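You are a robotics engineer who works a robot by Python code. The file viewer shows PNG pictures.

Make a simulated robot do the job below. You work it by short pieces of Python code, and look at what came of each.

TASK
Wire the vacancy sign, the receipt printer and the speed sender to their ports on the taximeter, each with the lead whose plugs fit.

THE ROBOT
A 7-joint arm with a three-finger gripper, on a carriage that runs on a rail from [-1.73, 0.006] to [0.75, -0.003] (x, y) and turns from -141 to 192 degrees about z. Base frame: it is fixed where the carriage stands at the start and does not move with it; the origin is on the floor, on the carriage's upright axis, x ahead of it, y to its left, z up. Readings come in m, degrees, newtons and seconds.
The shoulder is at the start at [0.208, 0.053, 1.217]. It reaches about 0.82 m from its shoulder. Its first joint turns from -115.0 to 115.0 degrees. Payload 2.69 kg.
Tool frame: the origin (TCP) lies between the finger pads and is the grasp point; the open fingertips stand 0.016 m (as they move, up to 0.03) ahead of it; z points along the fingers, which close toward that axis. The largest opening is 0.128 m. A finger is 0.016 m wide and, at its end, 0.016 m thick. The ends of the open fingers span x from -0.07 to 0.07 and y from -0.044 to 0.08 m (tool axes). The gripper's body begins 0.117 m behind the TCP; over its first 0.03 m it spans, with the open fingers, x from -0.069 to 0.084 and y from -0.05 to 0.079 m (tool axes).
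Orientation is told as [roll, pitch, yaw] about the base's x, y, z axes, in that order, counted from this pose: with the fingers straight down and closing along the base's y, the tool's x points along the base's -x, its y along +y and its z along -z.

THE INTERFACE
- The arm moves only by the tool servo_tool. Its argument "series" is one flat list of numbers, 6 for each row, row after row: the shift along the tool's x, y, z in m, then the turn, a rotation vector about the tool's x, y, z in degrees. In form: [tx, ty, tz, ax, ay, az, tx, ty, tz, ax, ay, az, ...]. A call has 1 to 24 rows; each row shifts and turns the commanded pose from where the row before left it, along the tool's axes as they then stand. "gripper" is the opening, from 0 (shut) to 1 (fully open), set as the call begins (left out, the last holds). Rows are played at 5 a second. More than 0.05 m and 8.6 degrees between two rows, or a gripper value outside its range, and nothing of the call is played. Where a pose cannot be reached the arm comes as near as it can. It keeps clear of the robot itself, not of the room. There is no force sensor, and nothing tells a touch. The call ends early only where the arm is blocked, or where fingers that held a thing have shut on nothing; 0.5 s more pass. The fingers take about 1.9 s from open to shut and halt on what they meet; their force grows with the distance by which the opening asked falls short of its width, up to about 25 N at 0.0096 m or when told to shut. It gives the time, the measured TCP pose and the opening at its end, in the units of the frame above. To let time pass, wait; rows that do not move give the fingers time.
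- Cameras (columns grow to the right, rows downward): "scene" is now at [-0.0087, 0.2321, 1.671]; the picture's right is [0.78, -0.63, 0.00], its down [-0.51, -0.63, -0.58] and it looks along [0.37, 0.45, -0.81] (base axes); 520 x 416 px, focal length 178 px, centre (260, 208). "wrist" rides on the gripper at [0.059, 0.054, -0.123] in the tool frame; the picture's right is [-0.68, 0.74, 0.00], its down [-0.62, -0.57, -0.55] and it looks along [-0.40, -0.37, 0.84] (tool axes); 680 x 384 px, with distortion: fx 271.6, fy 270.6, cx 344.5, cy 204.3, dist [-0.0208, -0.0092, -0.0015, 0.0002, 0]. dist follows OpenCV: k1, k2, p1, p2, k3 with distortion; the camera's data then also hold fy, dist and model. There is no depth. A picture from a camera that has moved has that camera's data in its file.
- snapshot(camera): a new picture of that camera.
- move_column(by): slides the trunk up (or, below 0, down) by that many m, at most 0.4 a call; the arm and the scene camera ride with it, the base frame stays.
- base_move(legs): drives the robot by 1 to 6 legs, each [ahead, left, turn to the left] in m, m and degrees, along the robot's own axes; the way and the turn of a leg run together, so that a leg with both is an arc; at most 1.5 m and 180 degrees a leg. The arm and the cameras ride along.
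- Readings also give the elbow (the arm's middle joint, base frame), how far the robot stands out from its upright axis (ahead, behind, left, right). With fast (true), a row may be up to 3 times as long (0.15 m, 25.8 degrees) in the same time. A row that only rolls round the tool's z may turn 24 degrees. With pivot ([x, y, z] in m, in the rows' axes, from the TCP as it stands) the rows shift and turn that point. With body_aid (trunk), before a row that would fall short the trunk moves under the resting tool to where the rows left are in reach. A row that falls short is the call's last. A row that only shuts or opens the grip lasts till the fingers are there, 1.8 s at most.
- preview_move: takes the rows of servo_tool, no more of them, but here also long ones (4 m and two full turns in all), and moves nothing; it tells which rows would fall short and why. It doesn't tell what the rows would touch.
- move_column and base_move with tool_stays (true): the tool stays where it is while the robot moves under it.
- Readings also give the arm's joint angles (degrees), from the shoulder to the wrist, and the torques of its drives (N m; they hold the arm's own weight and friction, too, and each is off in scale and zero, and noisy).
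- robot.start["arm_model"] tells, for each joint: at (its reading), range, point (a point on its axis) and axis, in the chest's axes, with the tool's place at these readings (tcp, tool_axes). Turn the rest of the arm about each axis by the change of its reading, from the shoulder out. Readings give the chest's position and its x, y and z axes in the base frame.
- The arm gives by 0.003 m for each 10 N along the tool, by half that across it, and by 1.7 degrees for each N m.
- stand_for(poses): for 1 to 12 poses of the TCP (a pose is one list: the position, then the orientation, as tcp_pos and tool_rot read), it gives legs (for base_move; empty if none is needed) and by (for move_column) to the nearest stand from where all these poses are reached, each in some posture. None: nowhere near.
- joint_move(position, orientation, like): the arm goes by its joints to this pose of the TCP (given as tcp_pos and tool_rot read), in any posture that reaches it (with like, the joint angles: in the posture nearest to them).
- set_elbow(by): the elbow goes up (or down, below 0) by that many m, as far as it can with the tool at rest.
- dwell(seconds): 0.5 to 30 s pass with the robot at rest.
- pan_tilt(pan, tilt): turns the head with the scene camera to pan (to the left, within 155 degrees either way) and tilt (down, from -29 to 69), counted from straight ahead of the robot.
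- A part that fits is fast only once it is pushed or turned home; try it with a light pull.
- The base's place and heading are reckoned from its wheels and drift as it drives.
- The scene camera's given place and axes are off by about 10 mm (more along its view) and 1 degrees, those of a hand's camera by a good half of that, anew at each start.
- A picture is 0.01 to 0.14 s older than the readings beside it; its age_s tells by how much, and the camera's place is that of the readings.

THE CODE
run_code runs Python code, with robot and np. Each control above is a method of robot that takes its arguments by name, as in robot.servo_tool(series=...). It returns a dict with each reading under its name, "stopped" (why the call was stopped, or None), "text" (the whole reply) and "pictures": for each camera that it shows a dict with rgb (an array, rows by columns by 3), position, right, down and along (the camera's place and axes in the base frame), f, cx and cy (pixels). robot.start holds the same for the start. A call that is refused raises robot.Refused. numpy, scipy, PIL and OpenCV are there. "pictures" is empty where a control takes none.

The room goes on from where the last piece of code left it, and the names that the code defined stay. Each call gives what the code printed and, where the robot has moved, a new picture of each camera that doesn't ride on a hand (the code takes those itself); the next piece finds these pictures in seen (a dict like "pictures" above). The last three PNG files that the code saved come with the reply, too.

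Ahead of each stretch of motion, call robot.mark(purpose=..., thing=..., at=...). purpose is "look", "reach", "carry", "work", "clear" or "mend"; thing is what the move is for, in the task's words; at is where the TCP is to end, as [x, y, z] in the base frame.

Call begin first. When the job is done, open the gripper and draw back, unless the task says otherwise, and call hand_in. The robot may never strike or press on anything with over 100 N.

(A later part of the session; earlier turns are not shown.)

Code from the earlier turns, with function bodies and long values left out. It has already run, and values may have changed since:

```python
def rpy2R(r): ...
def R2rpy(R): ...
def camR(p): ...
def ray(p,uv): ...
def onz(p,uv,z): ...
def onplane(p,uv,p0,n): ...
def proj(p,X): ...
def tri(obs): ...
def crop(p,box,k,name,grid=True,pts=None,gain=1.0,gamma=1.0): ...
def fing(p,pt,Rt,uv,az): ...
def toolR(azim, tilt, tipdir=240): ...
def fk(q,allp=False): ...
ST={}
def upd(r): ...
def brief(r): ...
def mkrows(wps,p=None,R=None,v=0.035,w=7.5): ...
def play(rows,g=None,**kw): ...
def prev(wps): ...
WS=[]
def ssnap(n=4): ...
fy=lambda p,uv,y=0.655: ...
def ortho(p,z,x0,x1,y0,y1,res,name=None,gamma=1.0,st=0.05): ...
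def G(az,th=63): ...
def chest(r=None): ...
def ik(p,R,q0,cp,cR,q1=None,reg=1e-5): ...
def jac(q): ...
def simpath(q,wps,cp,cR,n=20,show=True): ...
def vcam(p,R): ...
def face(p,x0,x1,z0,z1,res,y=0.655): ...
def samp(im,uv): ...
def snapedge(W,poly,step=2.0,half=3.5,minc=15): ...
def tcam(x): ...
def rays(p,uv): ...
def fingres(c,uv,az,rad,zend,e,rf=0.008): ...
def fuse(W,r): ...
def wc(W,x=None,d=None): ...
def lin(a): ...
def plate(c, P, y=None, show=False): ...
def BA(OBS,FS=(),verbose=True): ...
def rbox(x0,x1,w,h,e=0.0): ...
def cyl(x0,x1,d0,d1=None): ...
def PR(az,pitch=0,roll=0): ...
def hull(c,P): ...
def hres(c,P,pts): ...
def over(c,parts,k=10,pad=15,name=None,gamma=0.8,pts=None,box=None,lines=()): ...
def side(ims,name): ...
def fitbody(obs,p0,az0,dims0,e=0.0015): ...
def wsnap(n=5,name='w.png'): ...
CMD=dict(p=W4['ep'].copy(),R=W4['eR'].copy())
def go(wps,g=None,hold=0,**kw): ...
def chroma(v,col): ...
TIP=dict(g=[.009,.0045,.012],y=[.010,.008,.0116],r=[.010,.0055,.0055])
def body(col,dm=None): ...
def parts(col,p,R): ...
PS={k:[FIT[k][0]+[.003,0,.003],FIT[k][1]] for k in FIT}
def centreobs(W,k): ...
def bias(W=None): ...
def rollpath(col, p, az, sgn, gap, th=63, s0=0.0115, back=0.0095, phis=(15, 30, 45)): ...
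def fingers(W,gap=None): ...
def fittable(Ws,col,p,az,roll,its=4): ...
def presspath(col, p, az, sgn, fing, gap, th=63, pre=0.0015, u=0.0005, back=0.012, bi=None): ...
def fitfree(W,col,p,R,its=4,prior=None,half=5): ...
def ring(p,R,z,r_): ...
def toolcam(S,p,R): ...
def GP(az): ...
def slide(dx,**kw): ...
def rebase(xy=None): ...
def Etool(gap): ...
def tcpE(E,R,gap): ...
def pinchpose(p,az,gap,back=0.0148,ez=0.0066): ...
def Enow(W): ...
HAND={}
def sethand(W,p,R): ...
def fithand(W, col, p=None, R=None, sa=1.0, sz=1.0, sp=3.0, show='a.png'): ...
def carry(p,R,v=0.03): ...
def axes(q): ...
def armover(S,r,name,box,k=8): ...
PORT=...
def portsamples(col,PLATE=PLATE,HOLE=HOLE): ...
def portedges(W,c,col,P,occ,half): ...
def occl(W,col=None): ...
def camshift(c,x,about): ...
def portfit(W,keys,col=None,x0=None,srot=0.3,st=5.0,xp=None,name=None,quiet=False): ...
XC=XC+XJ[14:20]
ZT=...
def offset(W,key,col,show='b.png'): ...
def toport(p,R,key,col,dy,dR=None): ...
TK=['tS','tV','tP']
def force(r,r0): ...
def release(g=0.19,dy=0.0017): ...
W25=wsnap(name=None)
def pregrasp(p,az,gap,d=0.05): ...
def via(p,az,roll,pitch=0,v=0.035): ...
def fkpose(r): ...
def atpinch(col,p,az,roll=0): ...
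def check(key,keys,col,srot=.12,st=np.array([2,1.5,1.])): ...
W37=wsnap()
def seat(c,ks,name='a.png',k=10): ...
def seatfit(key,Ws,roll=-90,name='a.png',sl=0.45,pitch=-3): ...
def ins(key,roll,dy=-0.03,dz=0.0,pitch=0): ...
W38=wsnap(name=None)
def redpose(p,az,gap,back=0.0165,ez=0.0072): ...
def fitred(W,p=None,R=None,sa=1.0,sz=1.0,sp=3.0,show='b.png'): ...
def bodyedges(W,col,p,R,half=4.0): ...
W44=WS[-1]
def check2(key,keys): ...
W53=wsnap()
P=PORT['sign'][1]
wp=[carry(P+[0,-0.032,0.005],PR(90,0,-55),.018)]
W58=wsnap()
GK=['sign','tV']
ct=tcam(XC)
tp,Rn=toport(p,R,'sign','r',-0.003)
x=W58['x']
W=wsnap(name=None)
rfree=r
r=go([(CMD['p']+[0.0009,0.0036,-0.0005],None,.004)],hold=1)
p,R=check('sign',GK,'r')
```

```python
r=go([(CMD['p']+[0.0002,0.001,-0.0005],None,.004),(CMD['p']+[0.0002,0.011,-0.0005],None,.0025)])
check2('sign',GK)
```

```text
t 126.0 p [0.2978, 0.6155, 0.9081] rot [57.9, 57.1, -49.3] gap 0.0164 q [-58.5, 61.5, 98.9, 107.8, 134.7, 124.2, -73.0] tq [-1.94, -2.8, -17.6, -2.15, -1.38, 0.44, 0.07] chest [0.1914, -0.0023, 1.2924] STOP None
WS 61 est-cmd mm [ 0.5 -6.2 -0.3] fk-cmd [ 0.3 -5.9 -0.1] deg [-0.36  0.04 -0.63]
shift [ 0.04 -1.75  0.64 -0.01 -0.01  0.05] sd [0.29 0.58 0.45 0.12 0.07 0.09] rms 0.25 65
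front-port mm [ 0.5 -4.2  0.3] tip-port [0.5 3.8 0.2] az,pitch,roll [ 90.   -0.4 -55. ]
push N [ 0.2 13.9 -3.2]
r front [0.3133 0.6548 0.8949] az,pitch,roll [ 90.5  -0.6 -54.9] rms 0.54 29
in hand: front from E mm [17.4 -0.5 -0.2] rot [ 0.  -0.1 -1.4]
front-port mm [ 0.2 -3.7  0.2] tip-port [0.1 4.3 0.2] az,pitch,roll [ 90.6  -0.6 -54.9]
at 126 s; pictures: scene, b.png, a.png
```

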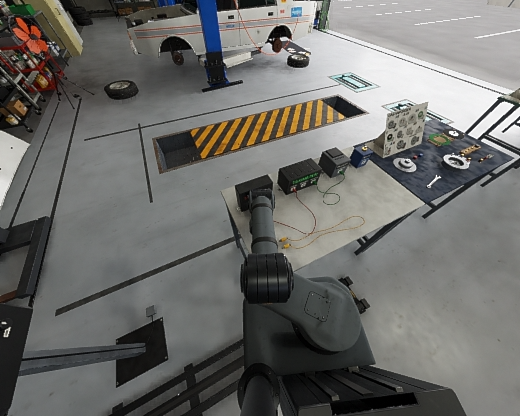

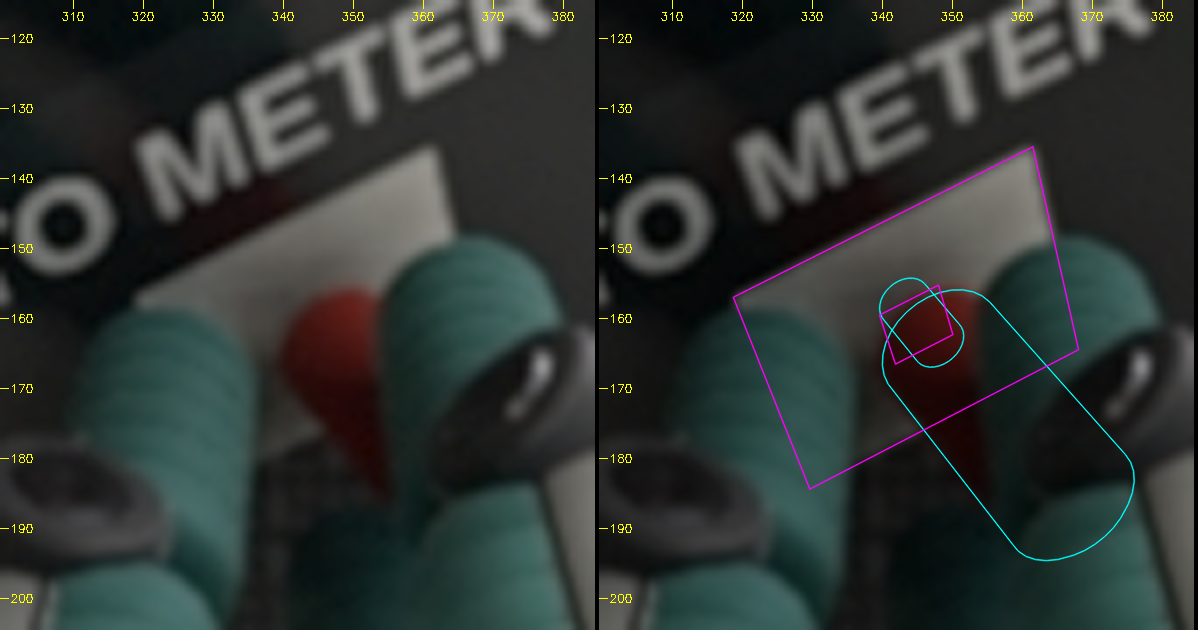

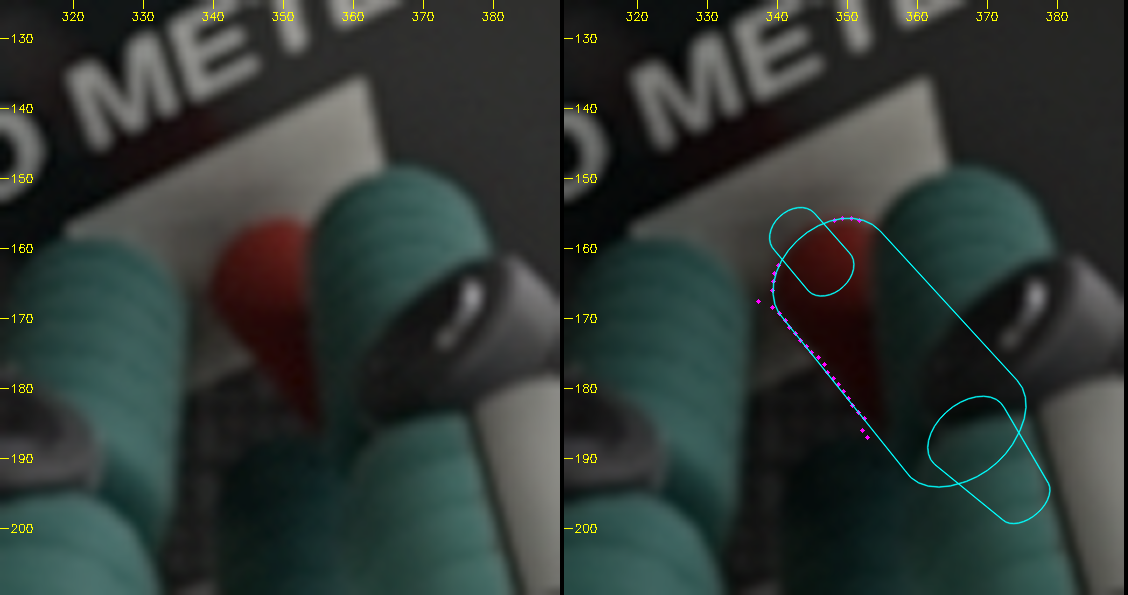

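```python
r=go([(CMD['p']+[0,0.0062,0.0004],None,.0022)])
check2('sign',GK)
```

```text
t 126.8 p [0.2966, 0.6186, 0.9086] rot [57.6, 57.1, -49.8] gap 0.0164 q [-58.0, 60.2, 98.5, 107.6, 136.3, 122.8, -71.8] tq [-1.5, -3.01, -19.84, -3.18, -1.58, 0.92, 0.03] chest [0.1914, -0.0026, 1.2924] STOP None
WS 62 est-cmd mm [-0.2 -8.2 -0.5] fk-cmd [-0.4 -7.8 -0.7] deg [-0.58  0.14 -0.71]
shift [ 0.57 -1.79  0.62 -0.01 -0.01  0.07] sd [0.31 0.55 0.45 0.12 0.07 0.08] rms 0.22 63
front-port mm [ 0.3 -0.1  0.3] tip-port [0.3 7.9 0.2] az,pitch,roll [ 89.9  -0.6 -54.9]
push N [ 0.5 16.2 -0.7]
r front [0.3129 0.6591 0.8948] az,pitch,roll [ 90.3  -0.9 -54.8] rms 0.37 28
in hand: front from E mm [17.5 -0.5 -0.5] rot [ 0.   0.  -1.4]
front-port mm [0.3 0.5 0.1] tip-port [ 0.2  8.5 -0. ] az,pitch,roll [ 90.4  -0.9 -54.8]
at 127 s; pictures: scene, b.png, a.png
```

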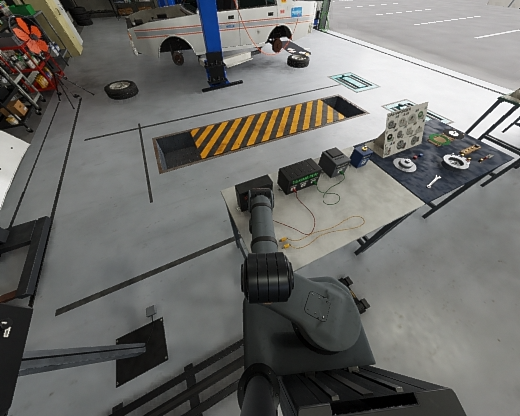

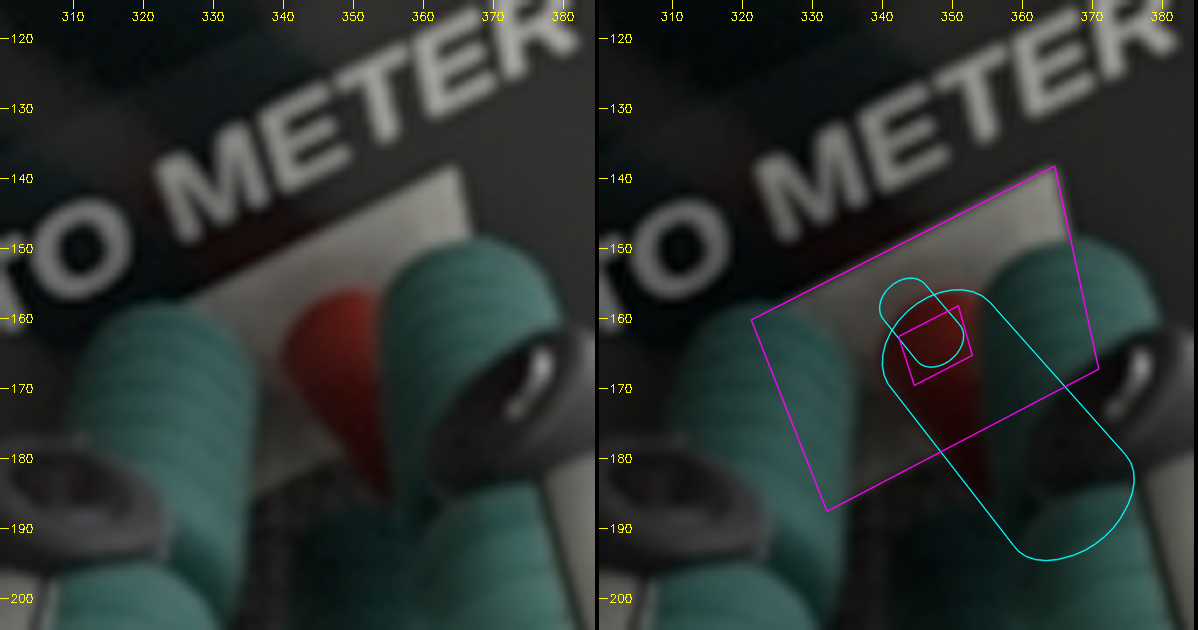

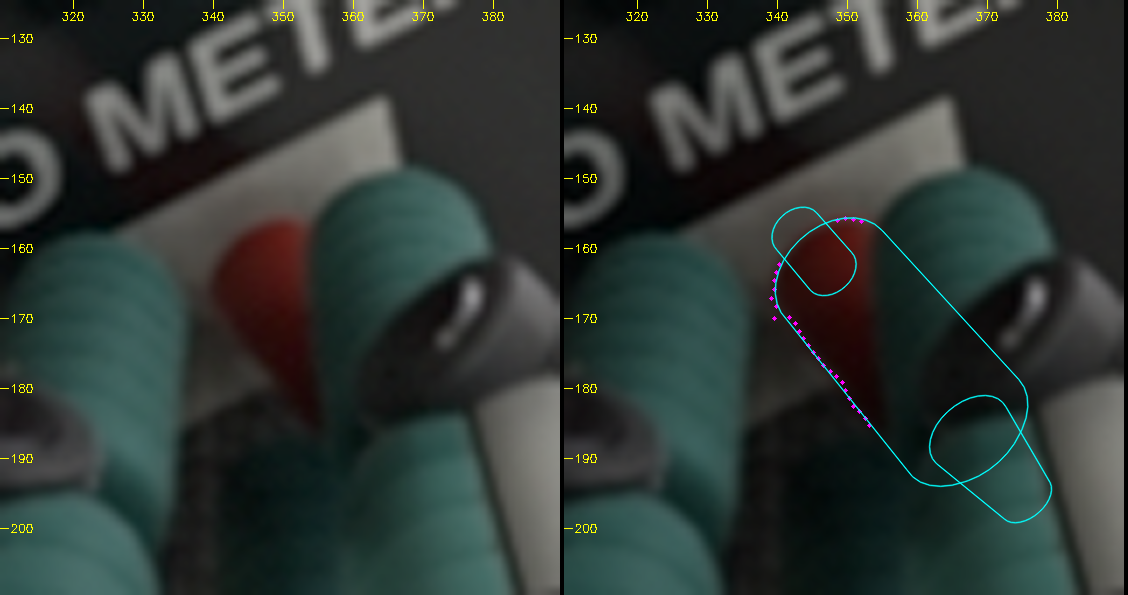

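```python
r=go([(CMD['p']+[0,0.0018,0],None,.0022)])
check('sign',GK,'r');force(r,rfree);import shutil;shutil.copy('b.png','c.png')
robot.mark(purpose='work',thing='light pull on the plug in the vacancy sign',at=[float(x) for x in CMD['p']+[0,-.013,0]])
r=go([(CMD['p']+[0,-0.0132,0],None,.005)])
check('sign',GK,'r');force(r,rfree);
```

```text
t 127.2 p [0.2962, 0.6189, 0.9085] rot [57.7, 57.1, -49.7] gap 0.0164 q [-58.0, 59.8, 98.6, 107.3, 137.0, 122.5, -71.4] tq [-1.27, -3.22, -19.99, -4.06, -1.76, 0.57, 0.03] chest [0.19, -0.0038, 1.2925] STOP None
WS 63 est-cmd mm [-0.8 -9.4 -0.7] fk-cmd [-0.8 -8.7 -1.3] deg [-0.53  0.12 -0.79]
shift [ 0.74 -2.38  0.85 -0.02 -0.03  0.03] sd [0.32 0.55 0.44 0.12 0.07 0.08] rms 0.25 63
front-port mm [-0.1 -0.1  0.3] tip-port [-0.   7.9  0.3] az,pitch,roll [ 89.8  -0.6 -54.9]
push N [ 1.6 20.5 -3.6]
t 128.1 p [0.2963, 0.6186, 0.9083] rot [58.3, 57.5, -48.1] gap 0.0164 q [-58.4, 61.9, 99.1, 107.4, 133.1, 124.6, -73.7] tq [-0.4, 0.57, -12.2, 1.51, 0.0, 1.0, -0.04] chest [0.1918, -0.0004, 1.2924] STOP None
WS 64 est-cmd mm [-1.2  1.7  0.1] fk-cmd [-1.3  1.4  0.5] deg [0.12 0.09 0.2 ]
shift [ 0.95 -1.35  0.55 -0.01  0.06  0.02] sd [0.31 0.55 0.44 0.12 0.07 0.08] rms 0.22 70
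front-port mm [-0.9 -0.7  1.2] tip-port [-1.   7.3  1.2] az,pitch,roll [ 90.8   0.1 -54.9]
push N [ 0.1 -1.4 -1.6]
at 128 s; pictures: scene, c.png, b.png
```

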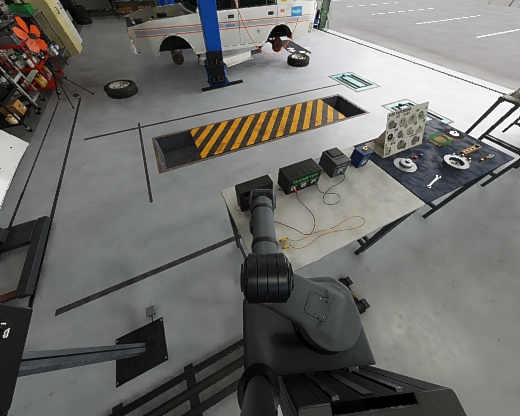

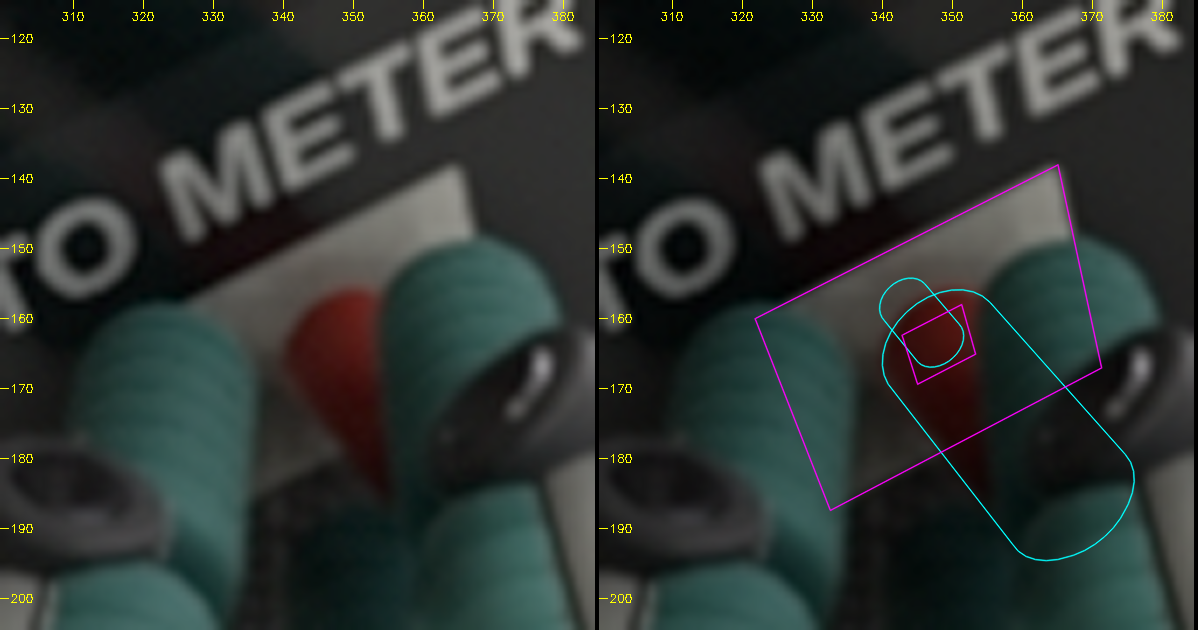

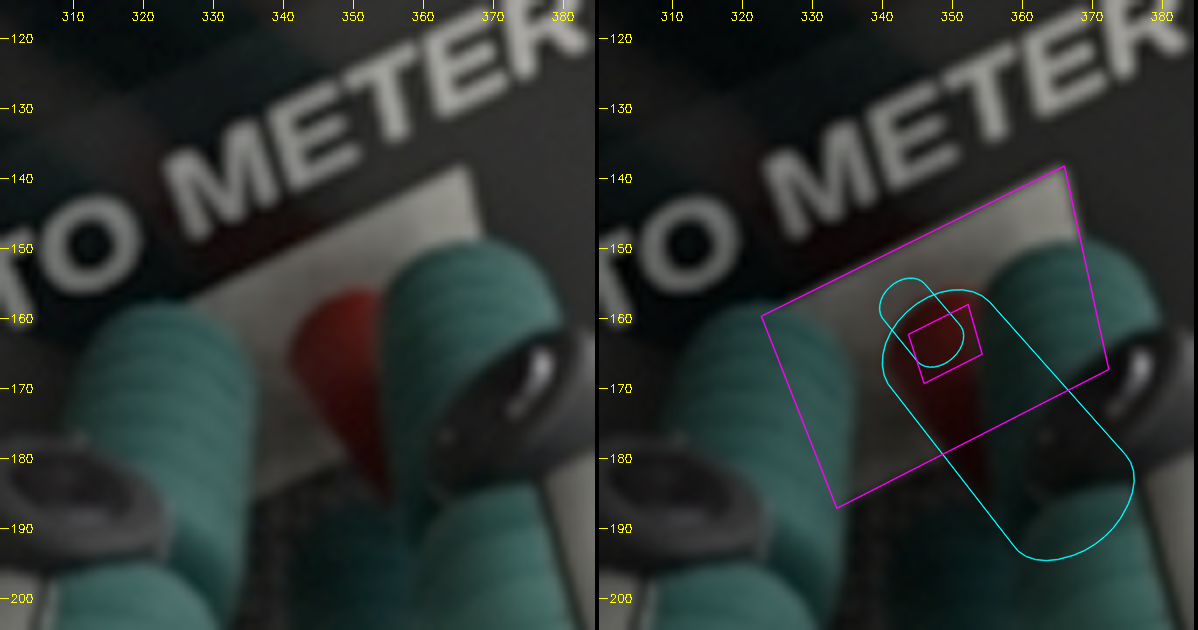

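```python
wp=release(dy=0.0012)
robot.mark(purpose='clear',thing='plug in the vacancy sign',at=[float(x) for x in wp[-1][0]])
wp+=[via([0.31,0.56,0.935],103,-45,v=.025)]
r=go(wp,g=0.21)
W65=wsnap();portfit(W65,['tV'],None,xp=WS[-2]['x'],srot=.1,st=1.);seatfit('sign',[W65],name='a.png',pitch=0);S6=ssnap();crop(S6,(220,140,380,280),7,'b.png',gamma=.7);
cp,cR=chest();PS['y1n']=[PS['y1'][0]+[-.001,0,0],172.8]
for bx in (0.19,0.27):
    simpath(ST['q'],[via([0.36,0.47,0.935],145,-12),pregrasp(*PS['y1n'],0.027),via([0.347,0.40,0.858],173,0),via([0.48,0.48,0.94],138,-28),ins('tV',-90,-0.04,.01,-3),ins('tV',-90,0,0,-3),via([0.48,0.48,0.94],138,-28),via([0.343,0.361,0.858],173,0)],np.array([bx,0,cp[2]]),cR,n=10)
```

```text
t 131.4 p [0.3016, 0.5357, 0.9482] rot [43.2, 64.0, -50.7] gap 0.0271 q [-54.4, 93.0, 92.7, 125.7, 91.0, 118.7, -88.2] tq [-0.45, 0.18, -12.41, 2.3, -0.9, 0.62, 0.0] chest [0.1911, 0.0006, 1.2917] STOP None
WS 65 est-cmd mm [ 1.5 -0.5 -1.3] fk-cmd [ 1.6 -0.9 -1.1] deg [ 0.07 -0.16 -0.12]
numpy/_core/_methods.py:222: RuntimeWarning: Degrees of freedom <= 0 for slice
  ret = _var(a, axis=axis, dtype=dtype, out=out, ddof=ddof,
numpy/_core/_methods.py:180: RuntimeWarning: invalid value encountered in divide
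  arrmean = um.true_divide(arrmean, div, out=arrmean,
numpy/_core/_methods.py:214: RuntimeWarning: invalid value encountered in scalar divide
  ret = ret.dtype.type(ret / rcount)
shift [ 0.95 -1.35  0.55 -0.01  0.06  0.02] sd [1.  1.  1.  0.1 0.1 0.1] rms nan 0
plate shift [-0.1  0.1] 47
sign front-port [-0.  -0.1  0.   0.6 -0.7  0.1] sd [0.3 1.4 0.4 1.3 4.  3. ]
[0.375 0.454 0.956] [  7.  44.  78. 108.  43.  71. -10.] margin 18
[0.411 0.392 0.909] [22. 18. 92. 71.  5. 92. 13.] margin 42
[0.369 0.397 0.879] [18. 20. 96. 74. 11. 85. 12.] margin 59
[0.49  0.458 0.959] [ 15.  43.  81.  96.  42.  80. -20.] margin 51
[0.612 0.58  0.906] [-18.  64. 112.  67. 108. 105. -94.] margin 43
[0.612 0.62  0.896] [-15.  53. 115.  59. 118.  99. -89.] margin 40
[0.49  0.458 0.959] [ 17.  41.  81.  96.  43.  80. -21.] margin 47
[0.365 0.358 0.879] [21. 21. 94. 82. 11. 78. 10.] margin 51
[0.375 0.454 0.956] [ -3.  52.  79. 121.  55.  65. -23.] margin 16
[0.411 0.392 0.909] [13. 24. 88. 91. 18. 76. 10.] margin 28
[0.369 0.397 0.879] [ 9. 25. 93. 91. 24. 70.  7.] margin 56
[0.49  0.458 0.959] [  6.  53.  80. 111.  51.  73. -33.] margin 36
[0.612 0.58  0.906] [ -32.   74.  111.   77.  107.  116. -105.] margin 33
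[0.612 0.62  0.896] [-29.  62. 114.  70. 118. 110. -99.] margin 41
[0.49  0.458 0.959] [  8.  50.  80. 112.  52.  73. -34.] margin 34
[0.365 0.358 0.879] [13. 25. 93. 98. 25. 64.  4.] margin 35
at 131 s; pictures: scene, w.png, a.png, b.png
```

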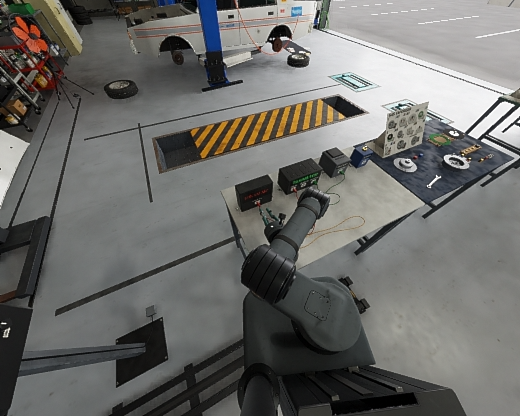

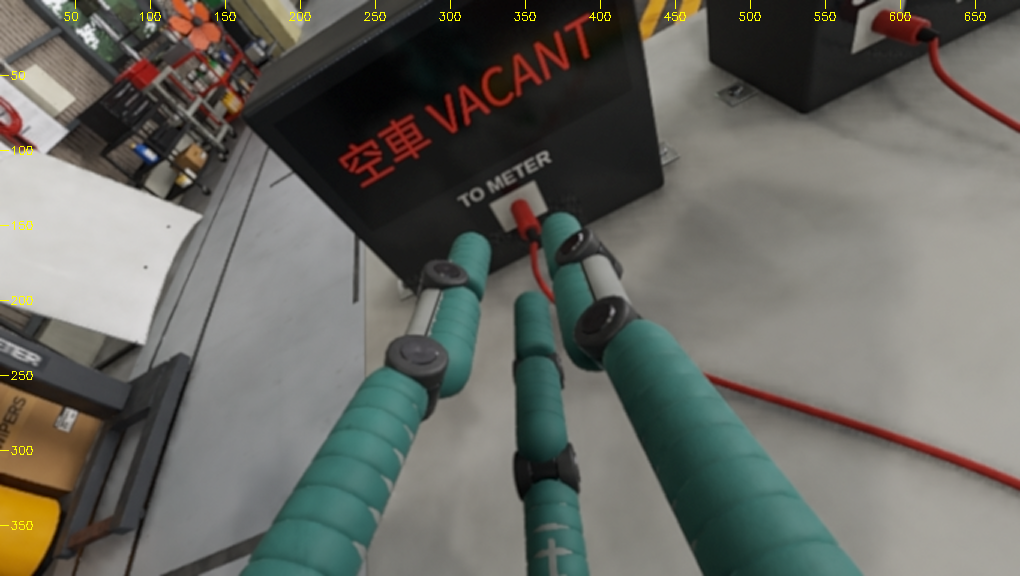

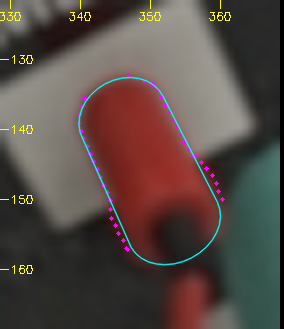

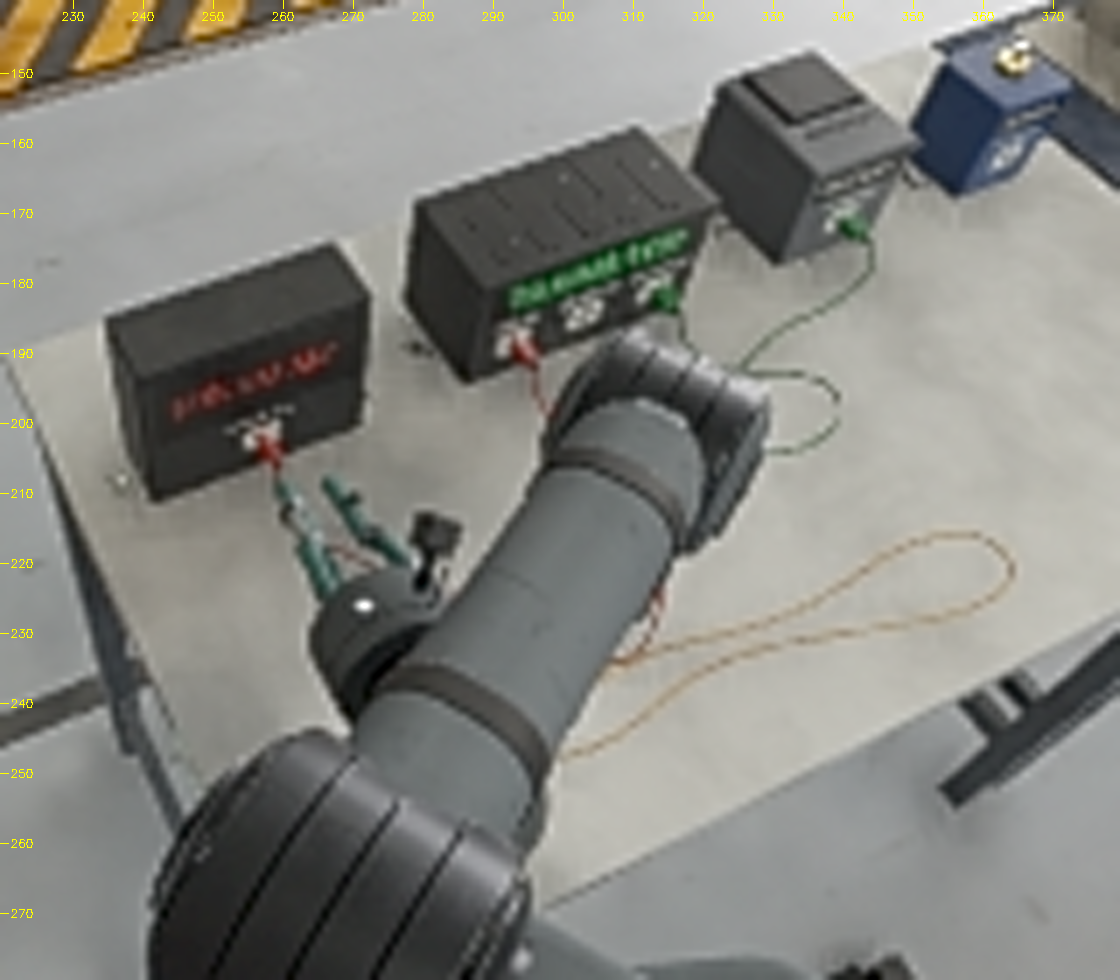

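```python
wp=[via([0.36,0.47,0.935],145,-12),pregrasp(*PS['y1n'],0.027)];prev(wp)
robot.mark(purpose='reach',thing='first plug of the speed sender lead',at=[float(x) for x in pinchpose(*PS['y1n'],0.027)])
Sprev=dict(seen['scene'])
r=go(wp)
W66=wsnap();p,az,ED=fittable([W66],'y',*PS['y1n'],0);over(wc(W66),parts('y',p,PR(az)),k=9,pad=25,pts=ED[0],name='a.png');y2n=fittable([W66],'y',*PS['y2'],0)
crop(ssnap(),(220,140,380,280),7,'b.png',gamma=.7);
```

```text
13 every row is in reach
t 134.9 p [0.4085, 0.3922, 0.9083] rot [-44.6, 50.4, -59.3] gap 0.0271 q [21.3, 18.8, 92.0, 70.8, 5.4, 92.3, 12.9] tq [-0.87, 0.17, -15.5, 0.01, 0.41, 1.39, -0.01] chest [0.1911, 0.0005, 1.2917] STOP None
WS 66 est-cmd mm [-2.4  0.1 -1.6] fk-cmd [-2.5  0.  -1.2] deg [-0.07  0.07 -0.06]
y front [0.3311 0.4003 0.8596] az 175.9 rms 0.23 51
y front [0.3258 0.3614 0.8596] az 173.9 rms 0.18 62
at 135 s; pictures: scene, w.png, a.png, b.png
```

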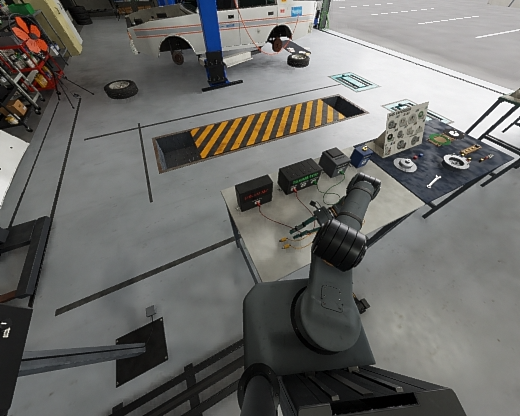

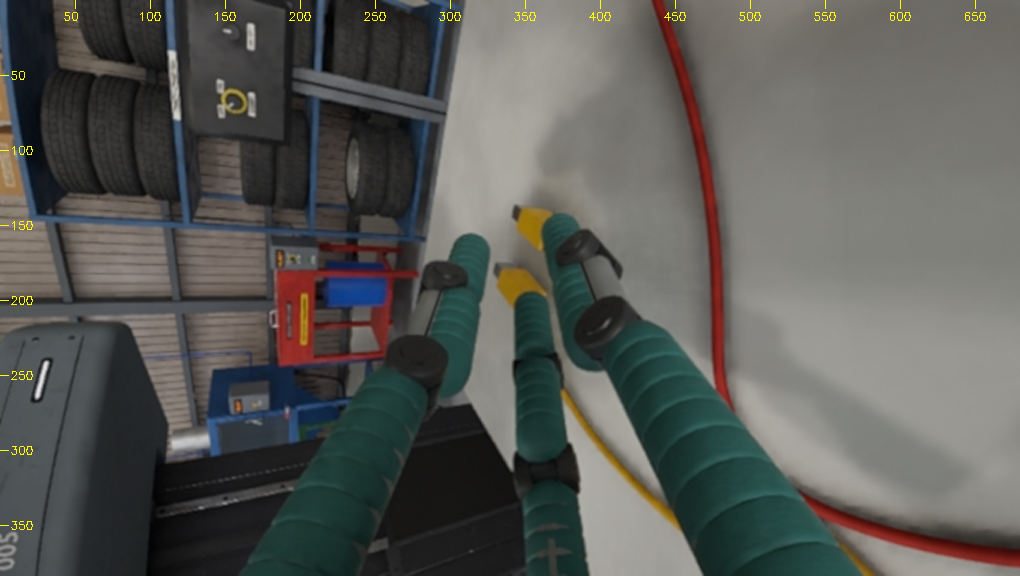

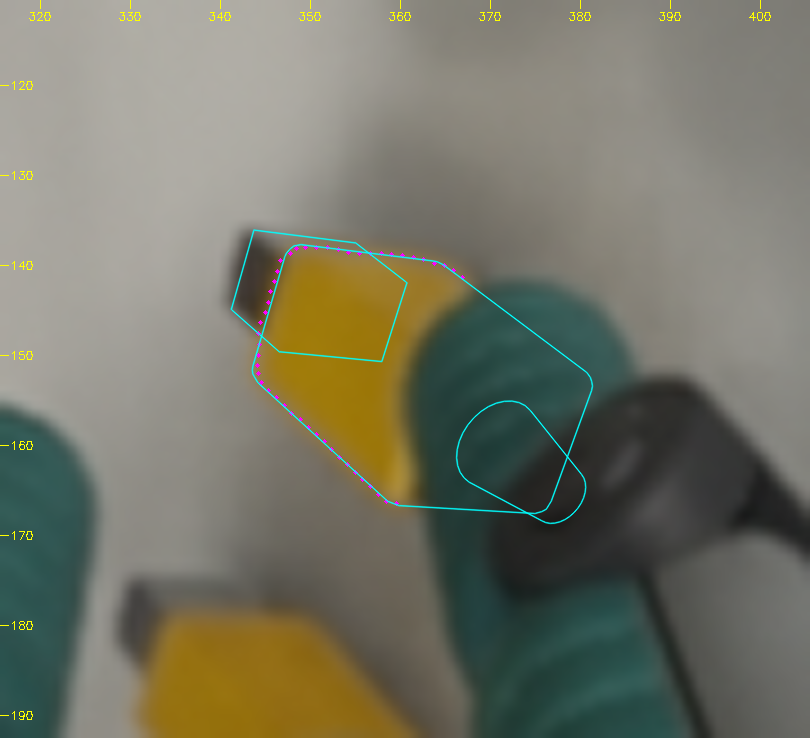

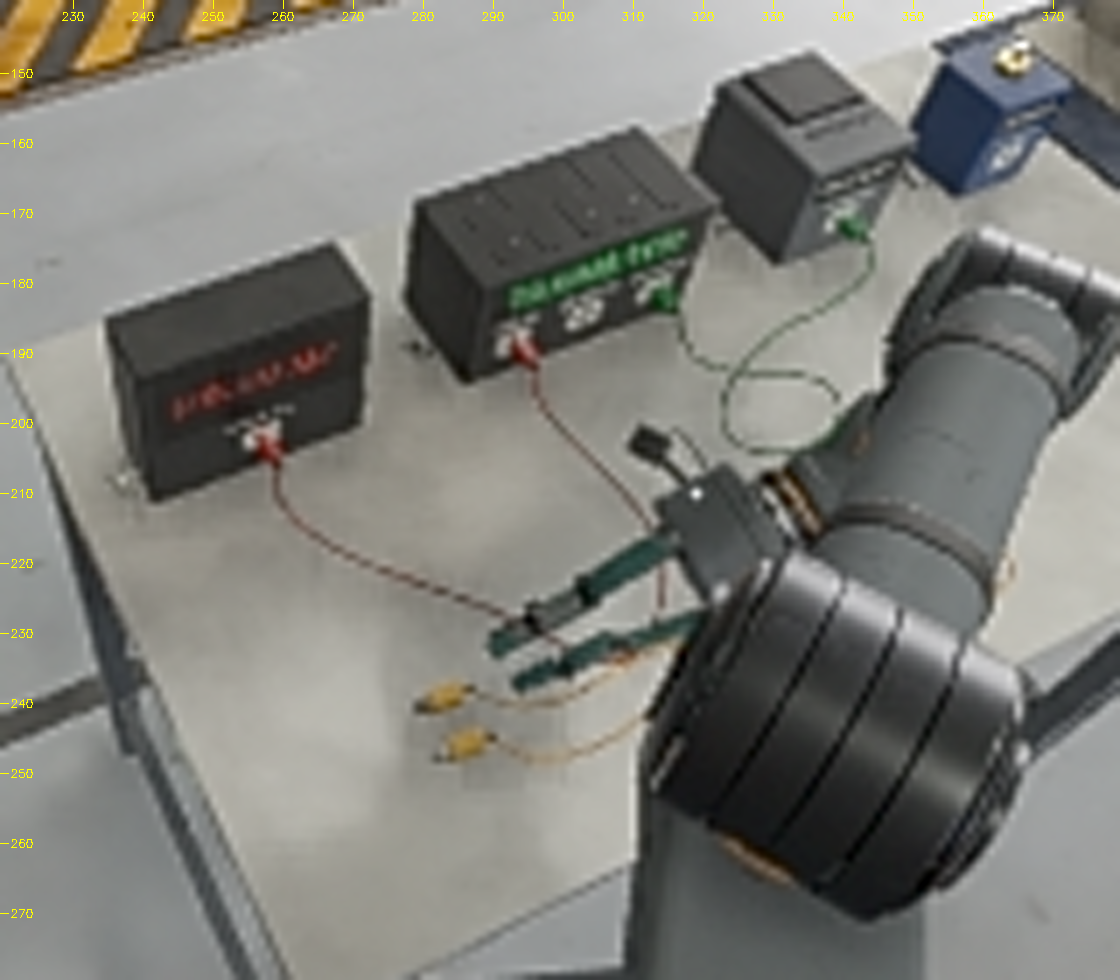

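```python
az=175.0;TIP['y']=[.010,.008,.0116]
tp=pinchpose(p,az,0.0271,back=0.018,ez=0.0070)+bias()*[.6,.5,.7]
r=go([(tp-GP(az)[:,2]*0.012+[0,0,.003],GP(az),0.014),(tp,GP(az),0.007)])
p2,az2=atpinch('y',p,az);print(Enow(WS[-1])-[0,0,ZT]);force(r,W66['r']);
```

```text
t 136.5 p [0.3689, 0.3984, 0.8802] rot [-44.7, 50.6, -57.1] gap 0.0271 q [17.8, 18.9, 95.9, 71.6, 9.5, 87.1, 12.6] tq [-0.69, 0.21, -14.89, 0.26, 0.29, 1.35, 0.03] chest [0.1912, 0.0004, 1.2917] STOP None
WS 67 est-cmd mm [-2.3  1.6 -0.8] fk-cmd [-1.8  1.6 -0.7] deg [-0.03  0.16 -0.12]
y front [0.3318 0.4006 0.8596] az 174.0 rms 0.22 64
front from E [16.3  1.1  1.5]
[0.3481 0.4003 0.0073]
push N [-0.6 -0.5 -0.3]
at 136 s; pictures: scene, a.png
```

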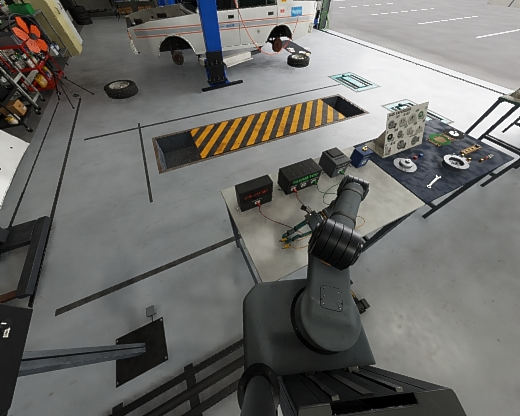

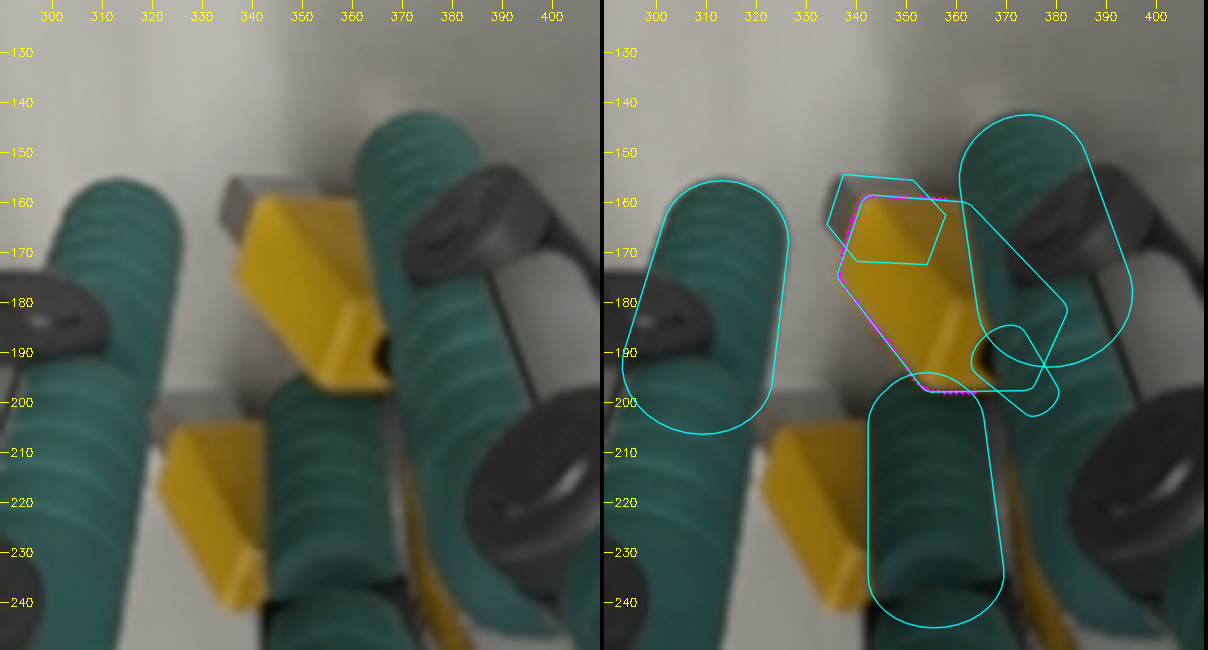

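```python
r=go([(CMD['p']+PR(az)@[-0.0022,0.0011,-0.0009],None)],g=0.18)
r=go([(CMD['p'],None)],g=0.065,hold=1)
W68=wsnap(name=None);p2,R2=fithand(W68,'y',p2,PR(az));HY=dict(HAND)
assert 0.017<r['finger_gap']<0.021
robot.mark(purpose='carry',thing='speed lead plug to the SPEED port of the taximeter',at=[0.613,0.605,0.897])
wp=[carry([0.337,0.396,0.887],PR(173,0,0),.012),carry([0.375,0.385,0.935],PR(160,0,-8),.025),carry([0.46,0.44,0.96],PR(138,0,-28))]
prev(wp);r=go(wp)
W69=wsnap();fithand(W69,'y',sa=.5,sz=.6,sp=2,show='c.png');crop(ssnap(),(220,140,380,280),7,'b.png',gamma=.7);
```

```text
t 137.1 p [0.3735, 0.3982, 0.8807] rot [-44.6, 50.5, -57.1] gap 0.0232 q [18.2, 18.8, 96.0, 71.2, 9.0, 87.5, 12.6] tq [-0.61, 0.22, -14.62, 0.0, 0.31, 1.44, -0.01] chest [0.1912, 0.0006, 1.2917] STOP None
t 138.1 p [0.3734, 0.3982, 0.8807] rot [-44.6, 50.5, -57.1] gap 0.0179 q [18.1, 18.8, 96.0, 71.2, 9.0, 87.5, 12.6] tq [-0.58, 0.02, -14.57, 0.27, 0.26, 1.48, 0.03] chest [0.1912, 0.0005, 1.2917] STOP None
WS 68 est-cmd mm [-1.5  1.8 -0. ] fk-cmd [-1.8  1.3  0.3] deg [-0.07  0.17 -0.12]
y front [0.3317 0.4009 0.8601] az,pitch,roll [174.5  -0.1  -1.3] rms 0.25 47
in hand: front from E mm [18.3 -0.   0.1] rot [-1.4  0.3 -0.3]
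10 every row is in reach
t 140.6 p [0.4851, 0.4054, 0.9768] rot [-2.5, 66.4, -56.9] gap 0.0179 q [19.0, 46.6, 76.9, 103.0, 35.9, 78.5, -21.1] tq [-0.62, 0.23, -13.94, 1.06, 0.11, 1.42, -0.02] chest [0.1914, 0.0003, 1.2917] STOP None
WS 69 est-cmd mm [ 1.3 -0.5 -1.1] fk-cmd [ 1.3 -0.7 -0.8] deg [-0.03  0.45 -0.04]
y front [0.4611 0.4396 0.9591] az,pitch,roll [138.2   0.3 -25.9] rms 0.27 47
in hand: front from E mm [18.4 -0.1  0. ] rot [ 0.4  0.2 -0.1]
at 141 s; pictures: scene, w.png, c.png, b.png
```

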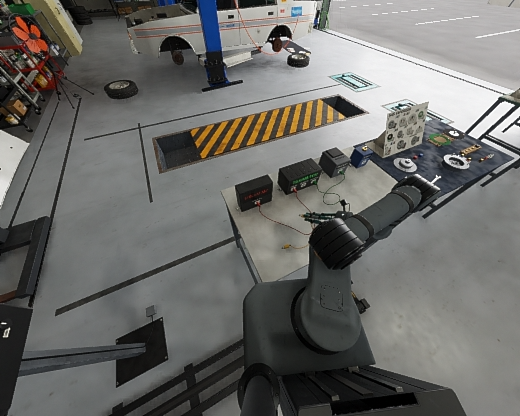

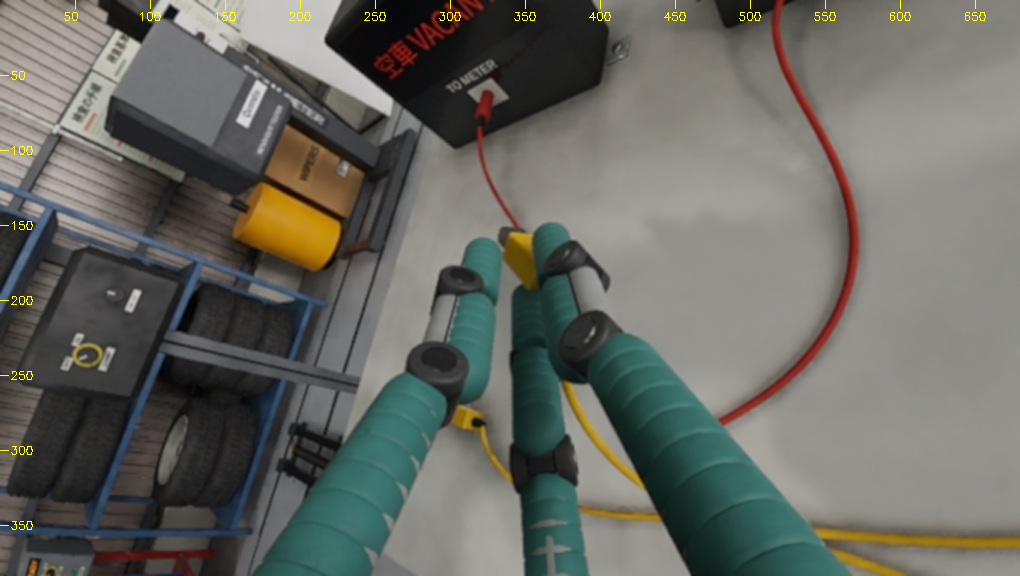

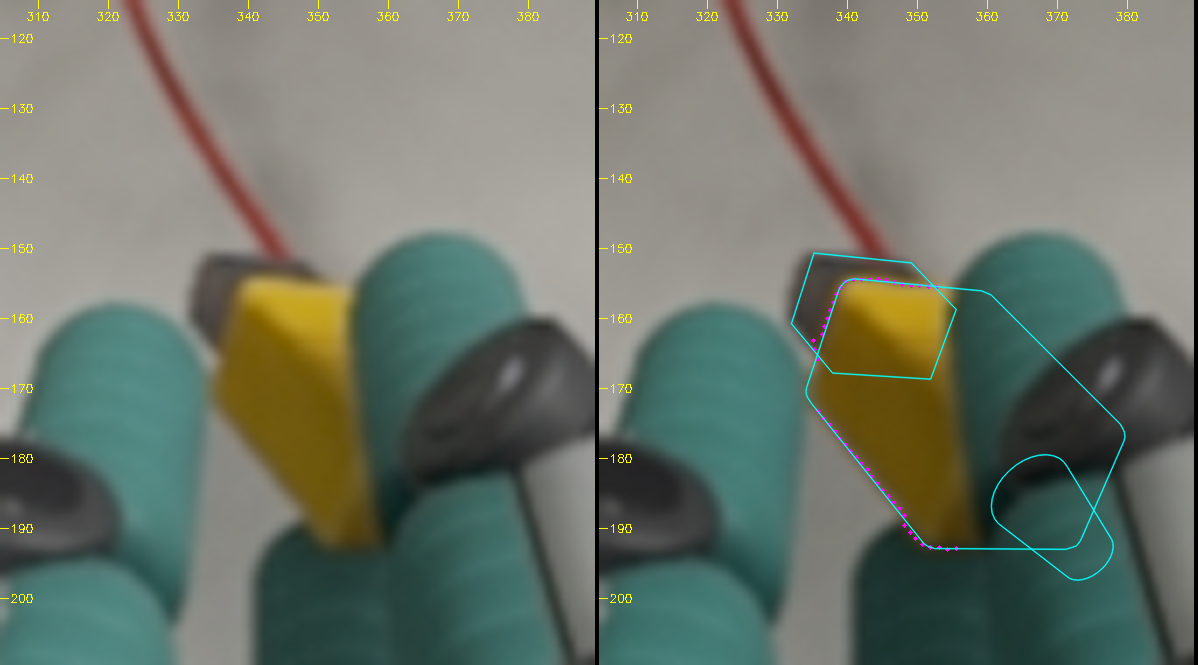

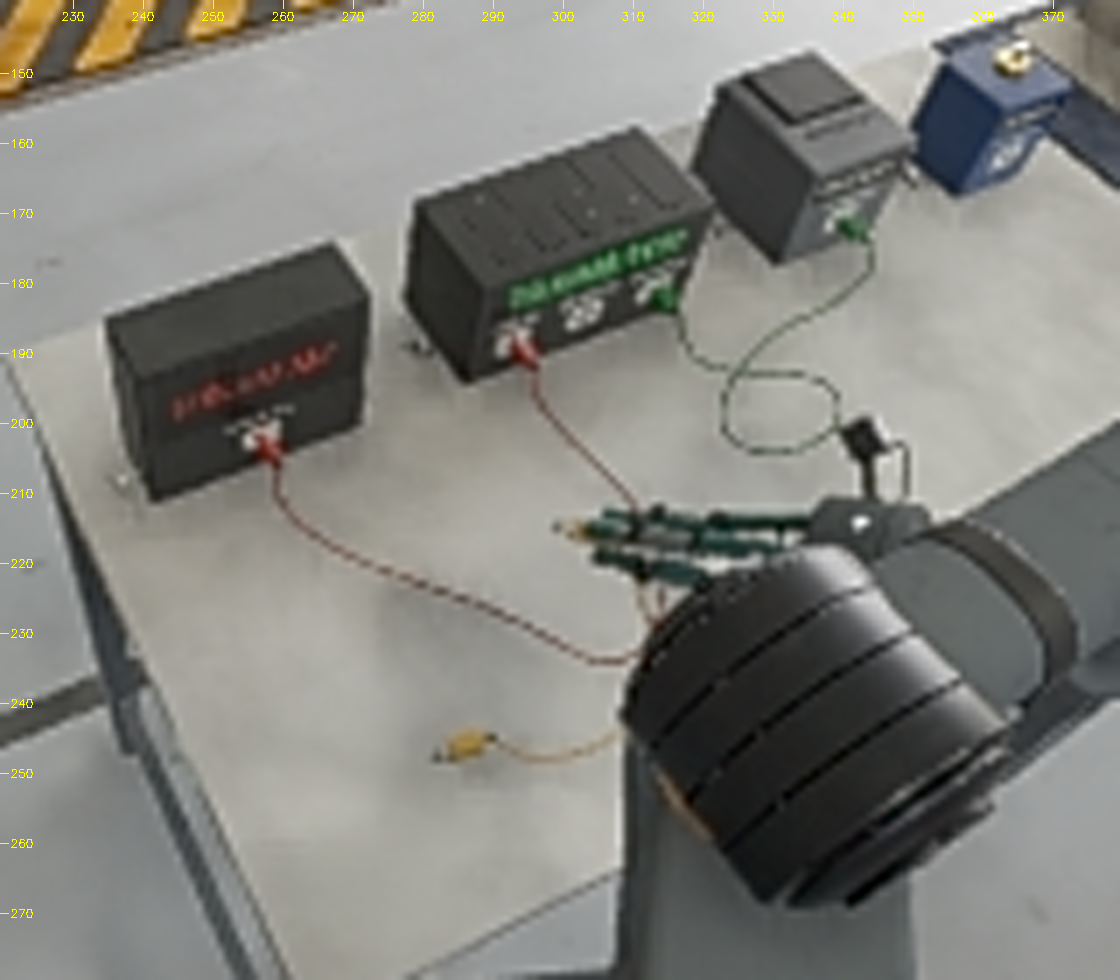

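```python
HY=dict(HAND);P=PORT['tV'][1]
wp=[carry([0.585,0.55,0.945],PR(105,-3,-66)),carry(P+[0,-0.035,0.008],PR(90,-3,-90),.02)]
prev(wp);r=go(wp,hold=1)
def occl(W,col=None):
    o=fingers(W)
    if col: o+=parts(col,W['ep']+W['eR']@HAND['p'],W['eR']@HAND['R'])
    for k in DONE:
        if (PORT[k][1]-wc(W)['position'])@wc(W)['along']>0.08: o+=[rbox(-.04,0,.015,.021)@PR(90,0,-90).T+PORT[k][1]]
    return o
DONE=['tS','tP','pr','sign']
W70=wsnap();portfit(W70,TK,'y',srot=.12);p,R=offset(W70,'tV','y');seatfit('tP',[W25,W37,W38,W44,W70],name='a.png');seatfit('tS',[W53,W58,W70],name='c.png',pitch=0);seatfit('pr',[W37,W38,W70],name=None)
```

```text
12 every row is in reach
t 143.5 p [0.6111, 0.582, 0.9039] rot [87.0, 28.2, -28.3] gap 0.0179 q [-15.9, 60.4, 111.9, 68.5, 108.1, 106.1, -95.7] tq [-0.57, -0.25, -14.89, -1.78, 0.0, 1.41, 0.06] chest [0.1912, 0.0002, 1.2917] STOP None
WS 70 est-cmd mm [-1.2  0.2 -0.2] fk-cmd [-1.   0.2  0.3] deg [-0.16  0.07  0.01]
shift [ 0.62  0.16  0.65  0.    0.03 -0.01] sd [0.09 0.2  0.13 0.12 0.06 0.1 ] rms 0.13 111
front-port mm [ -0.6 -34.7   8.3] tip-port [ -0.6 -24.7   7.7] az,pitch,roll [ 90.   -3.2 -89.9]
plate shift [-0.1  0.1] 28
plate shift [0.3 0.1] 42
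plate shift [0.  0.2] 29
plate shift [-0.1  0. ] 39
plate shift [-0.1  0. ] 27
tP front-port [-0.1 -1.3  0.4  1.9 -0.7 -1.8] sd [0.2 0.3 0.2 0.9 0.8 1.3]
plate shift [-0.2  0.1] 47
plate shift [-0.6  0.2] 44
plate shift [0. 0.] 48
tS front-port [ 0.  -0.7  0.3  1.8 -0.8  0.6] sd [0.2 0.4 0.3 0.8 1.  3. ]
plate shift [1.1 0.2] 38
plate shift [0.3 0.1] 38
plate shift [0.3 0.2] 41
pr front-port [ 0.3 -1.1 -0.   4.  -2.1  2.3] sd [0.5 0.6 0.3 2.6 1.4 1.8]
at 143 s; pictures: scene, b.png, a.png, c.png
```

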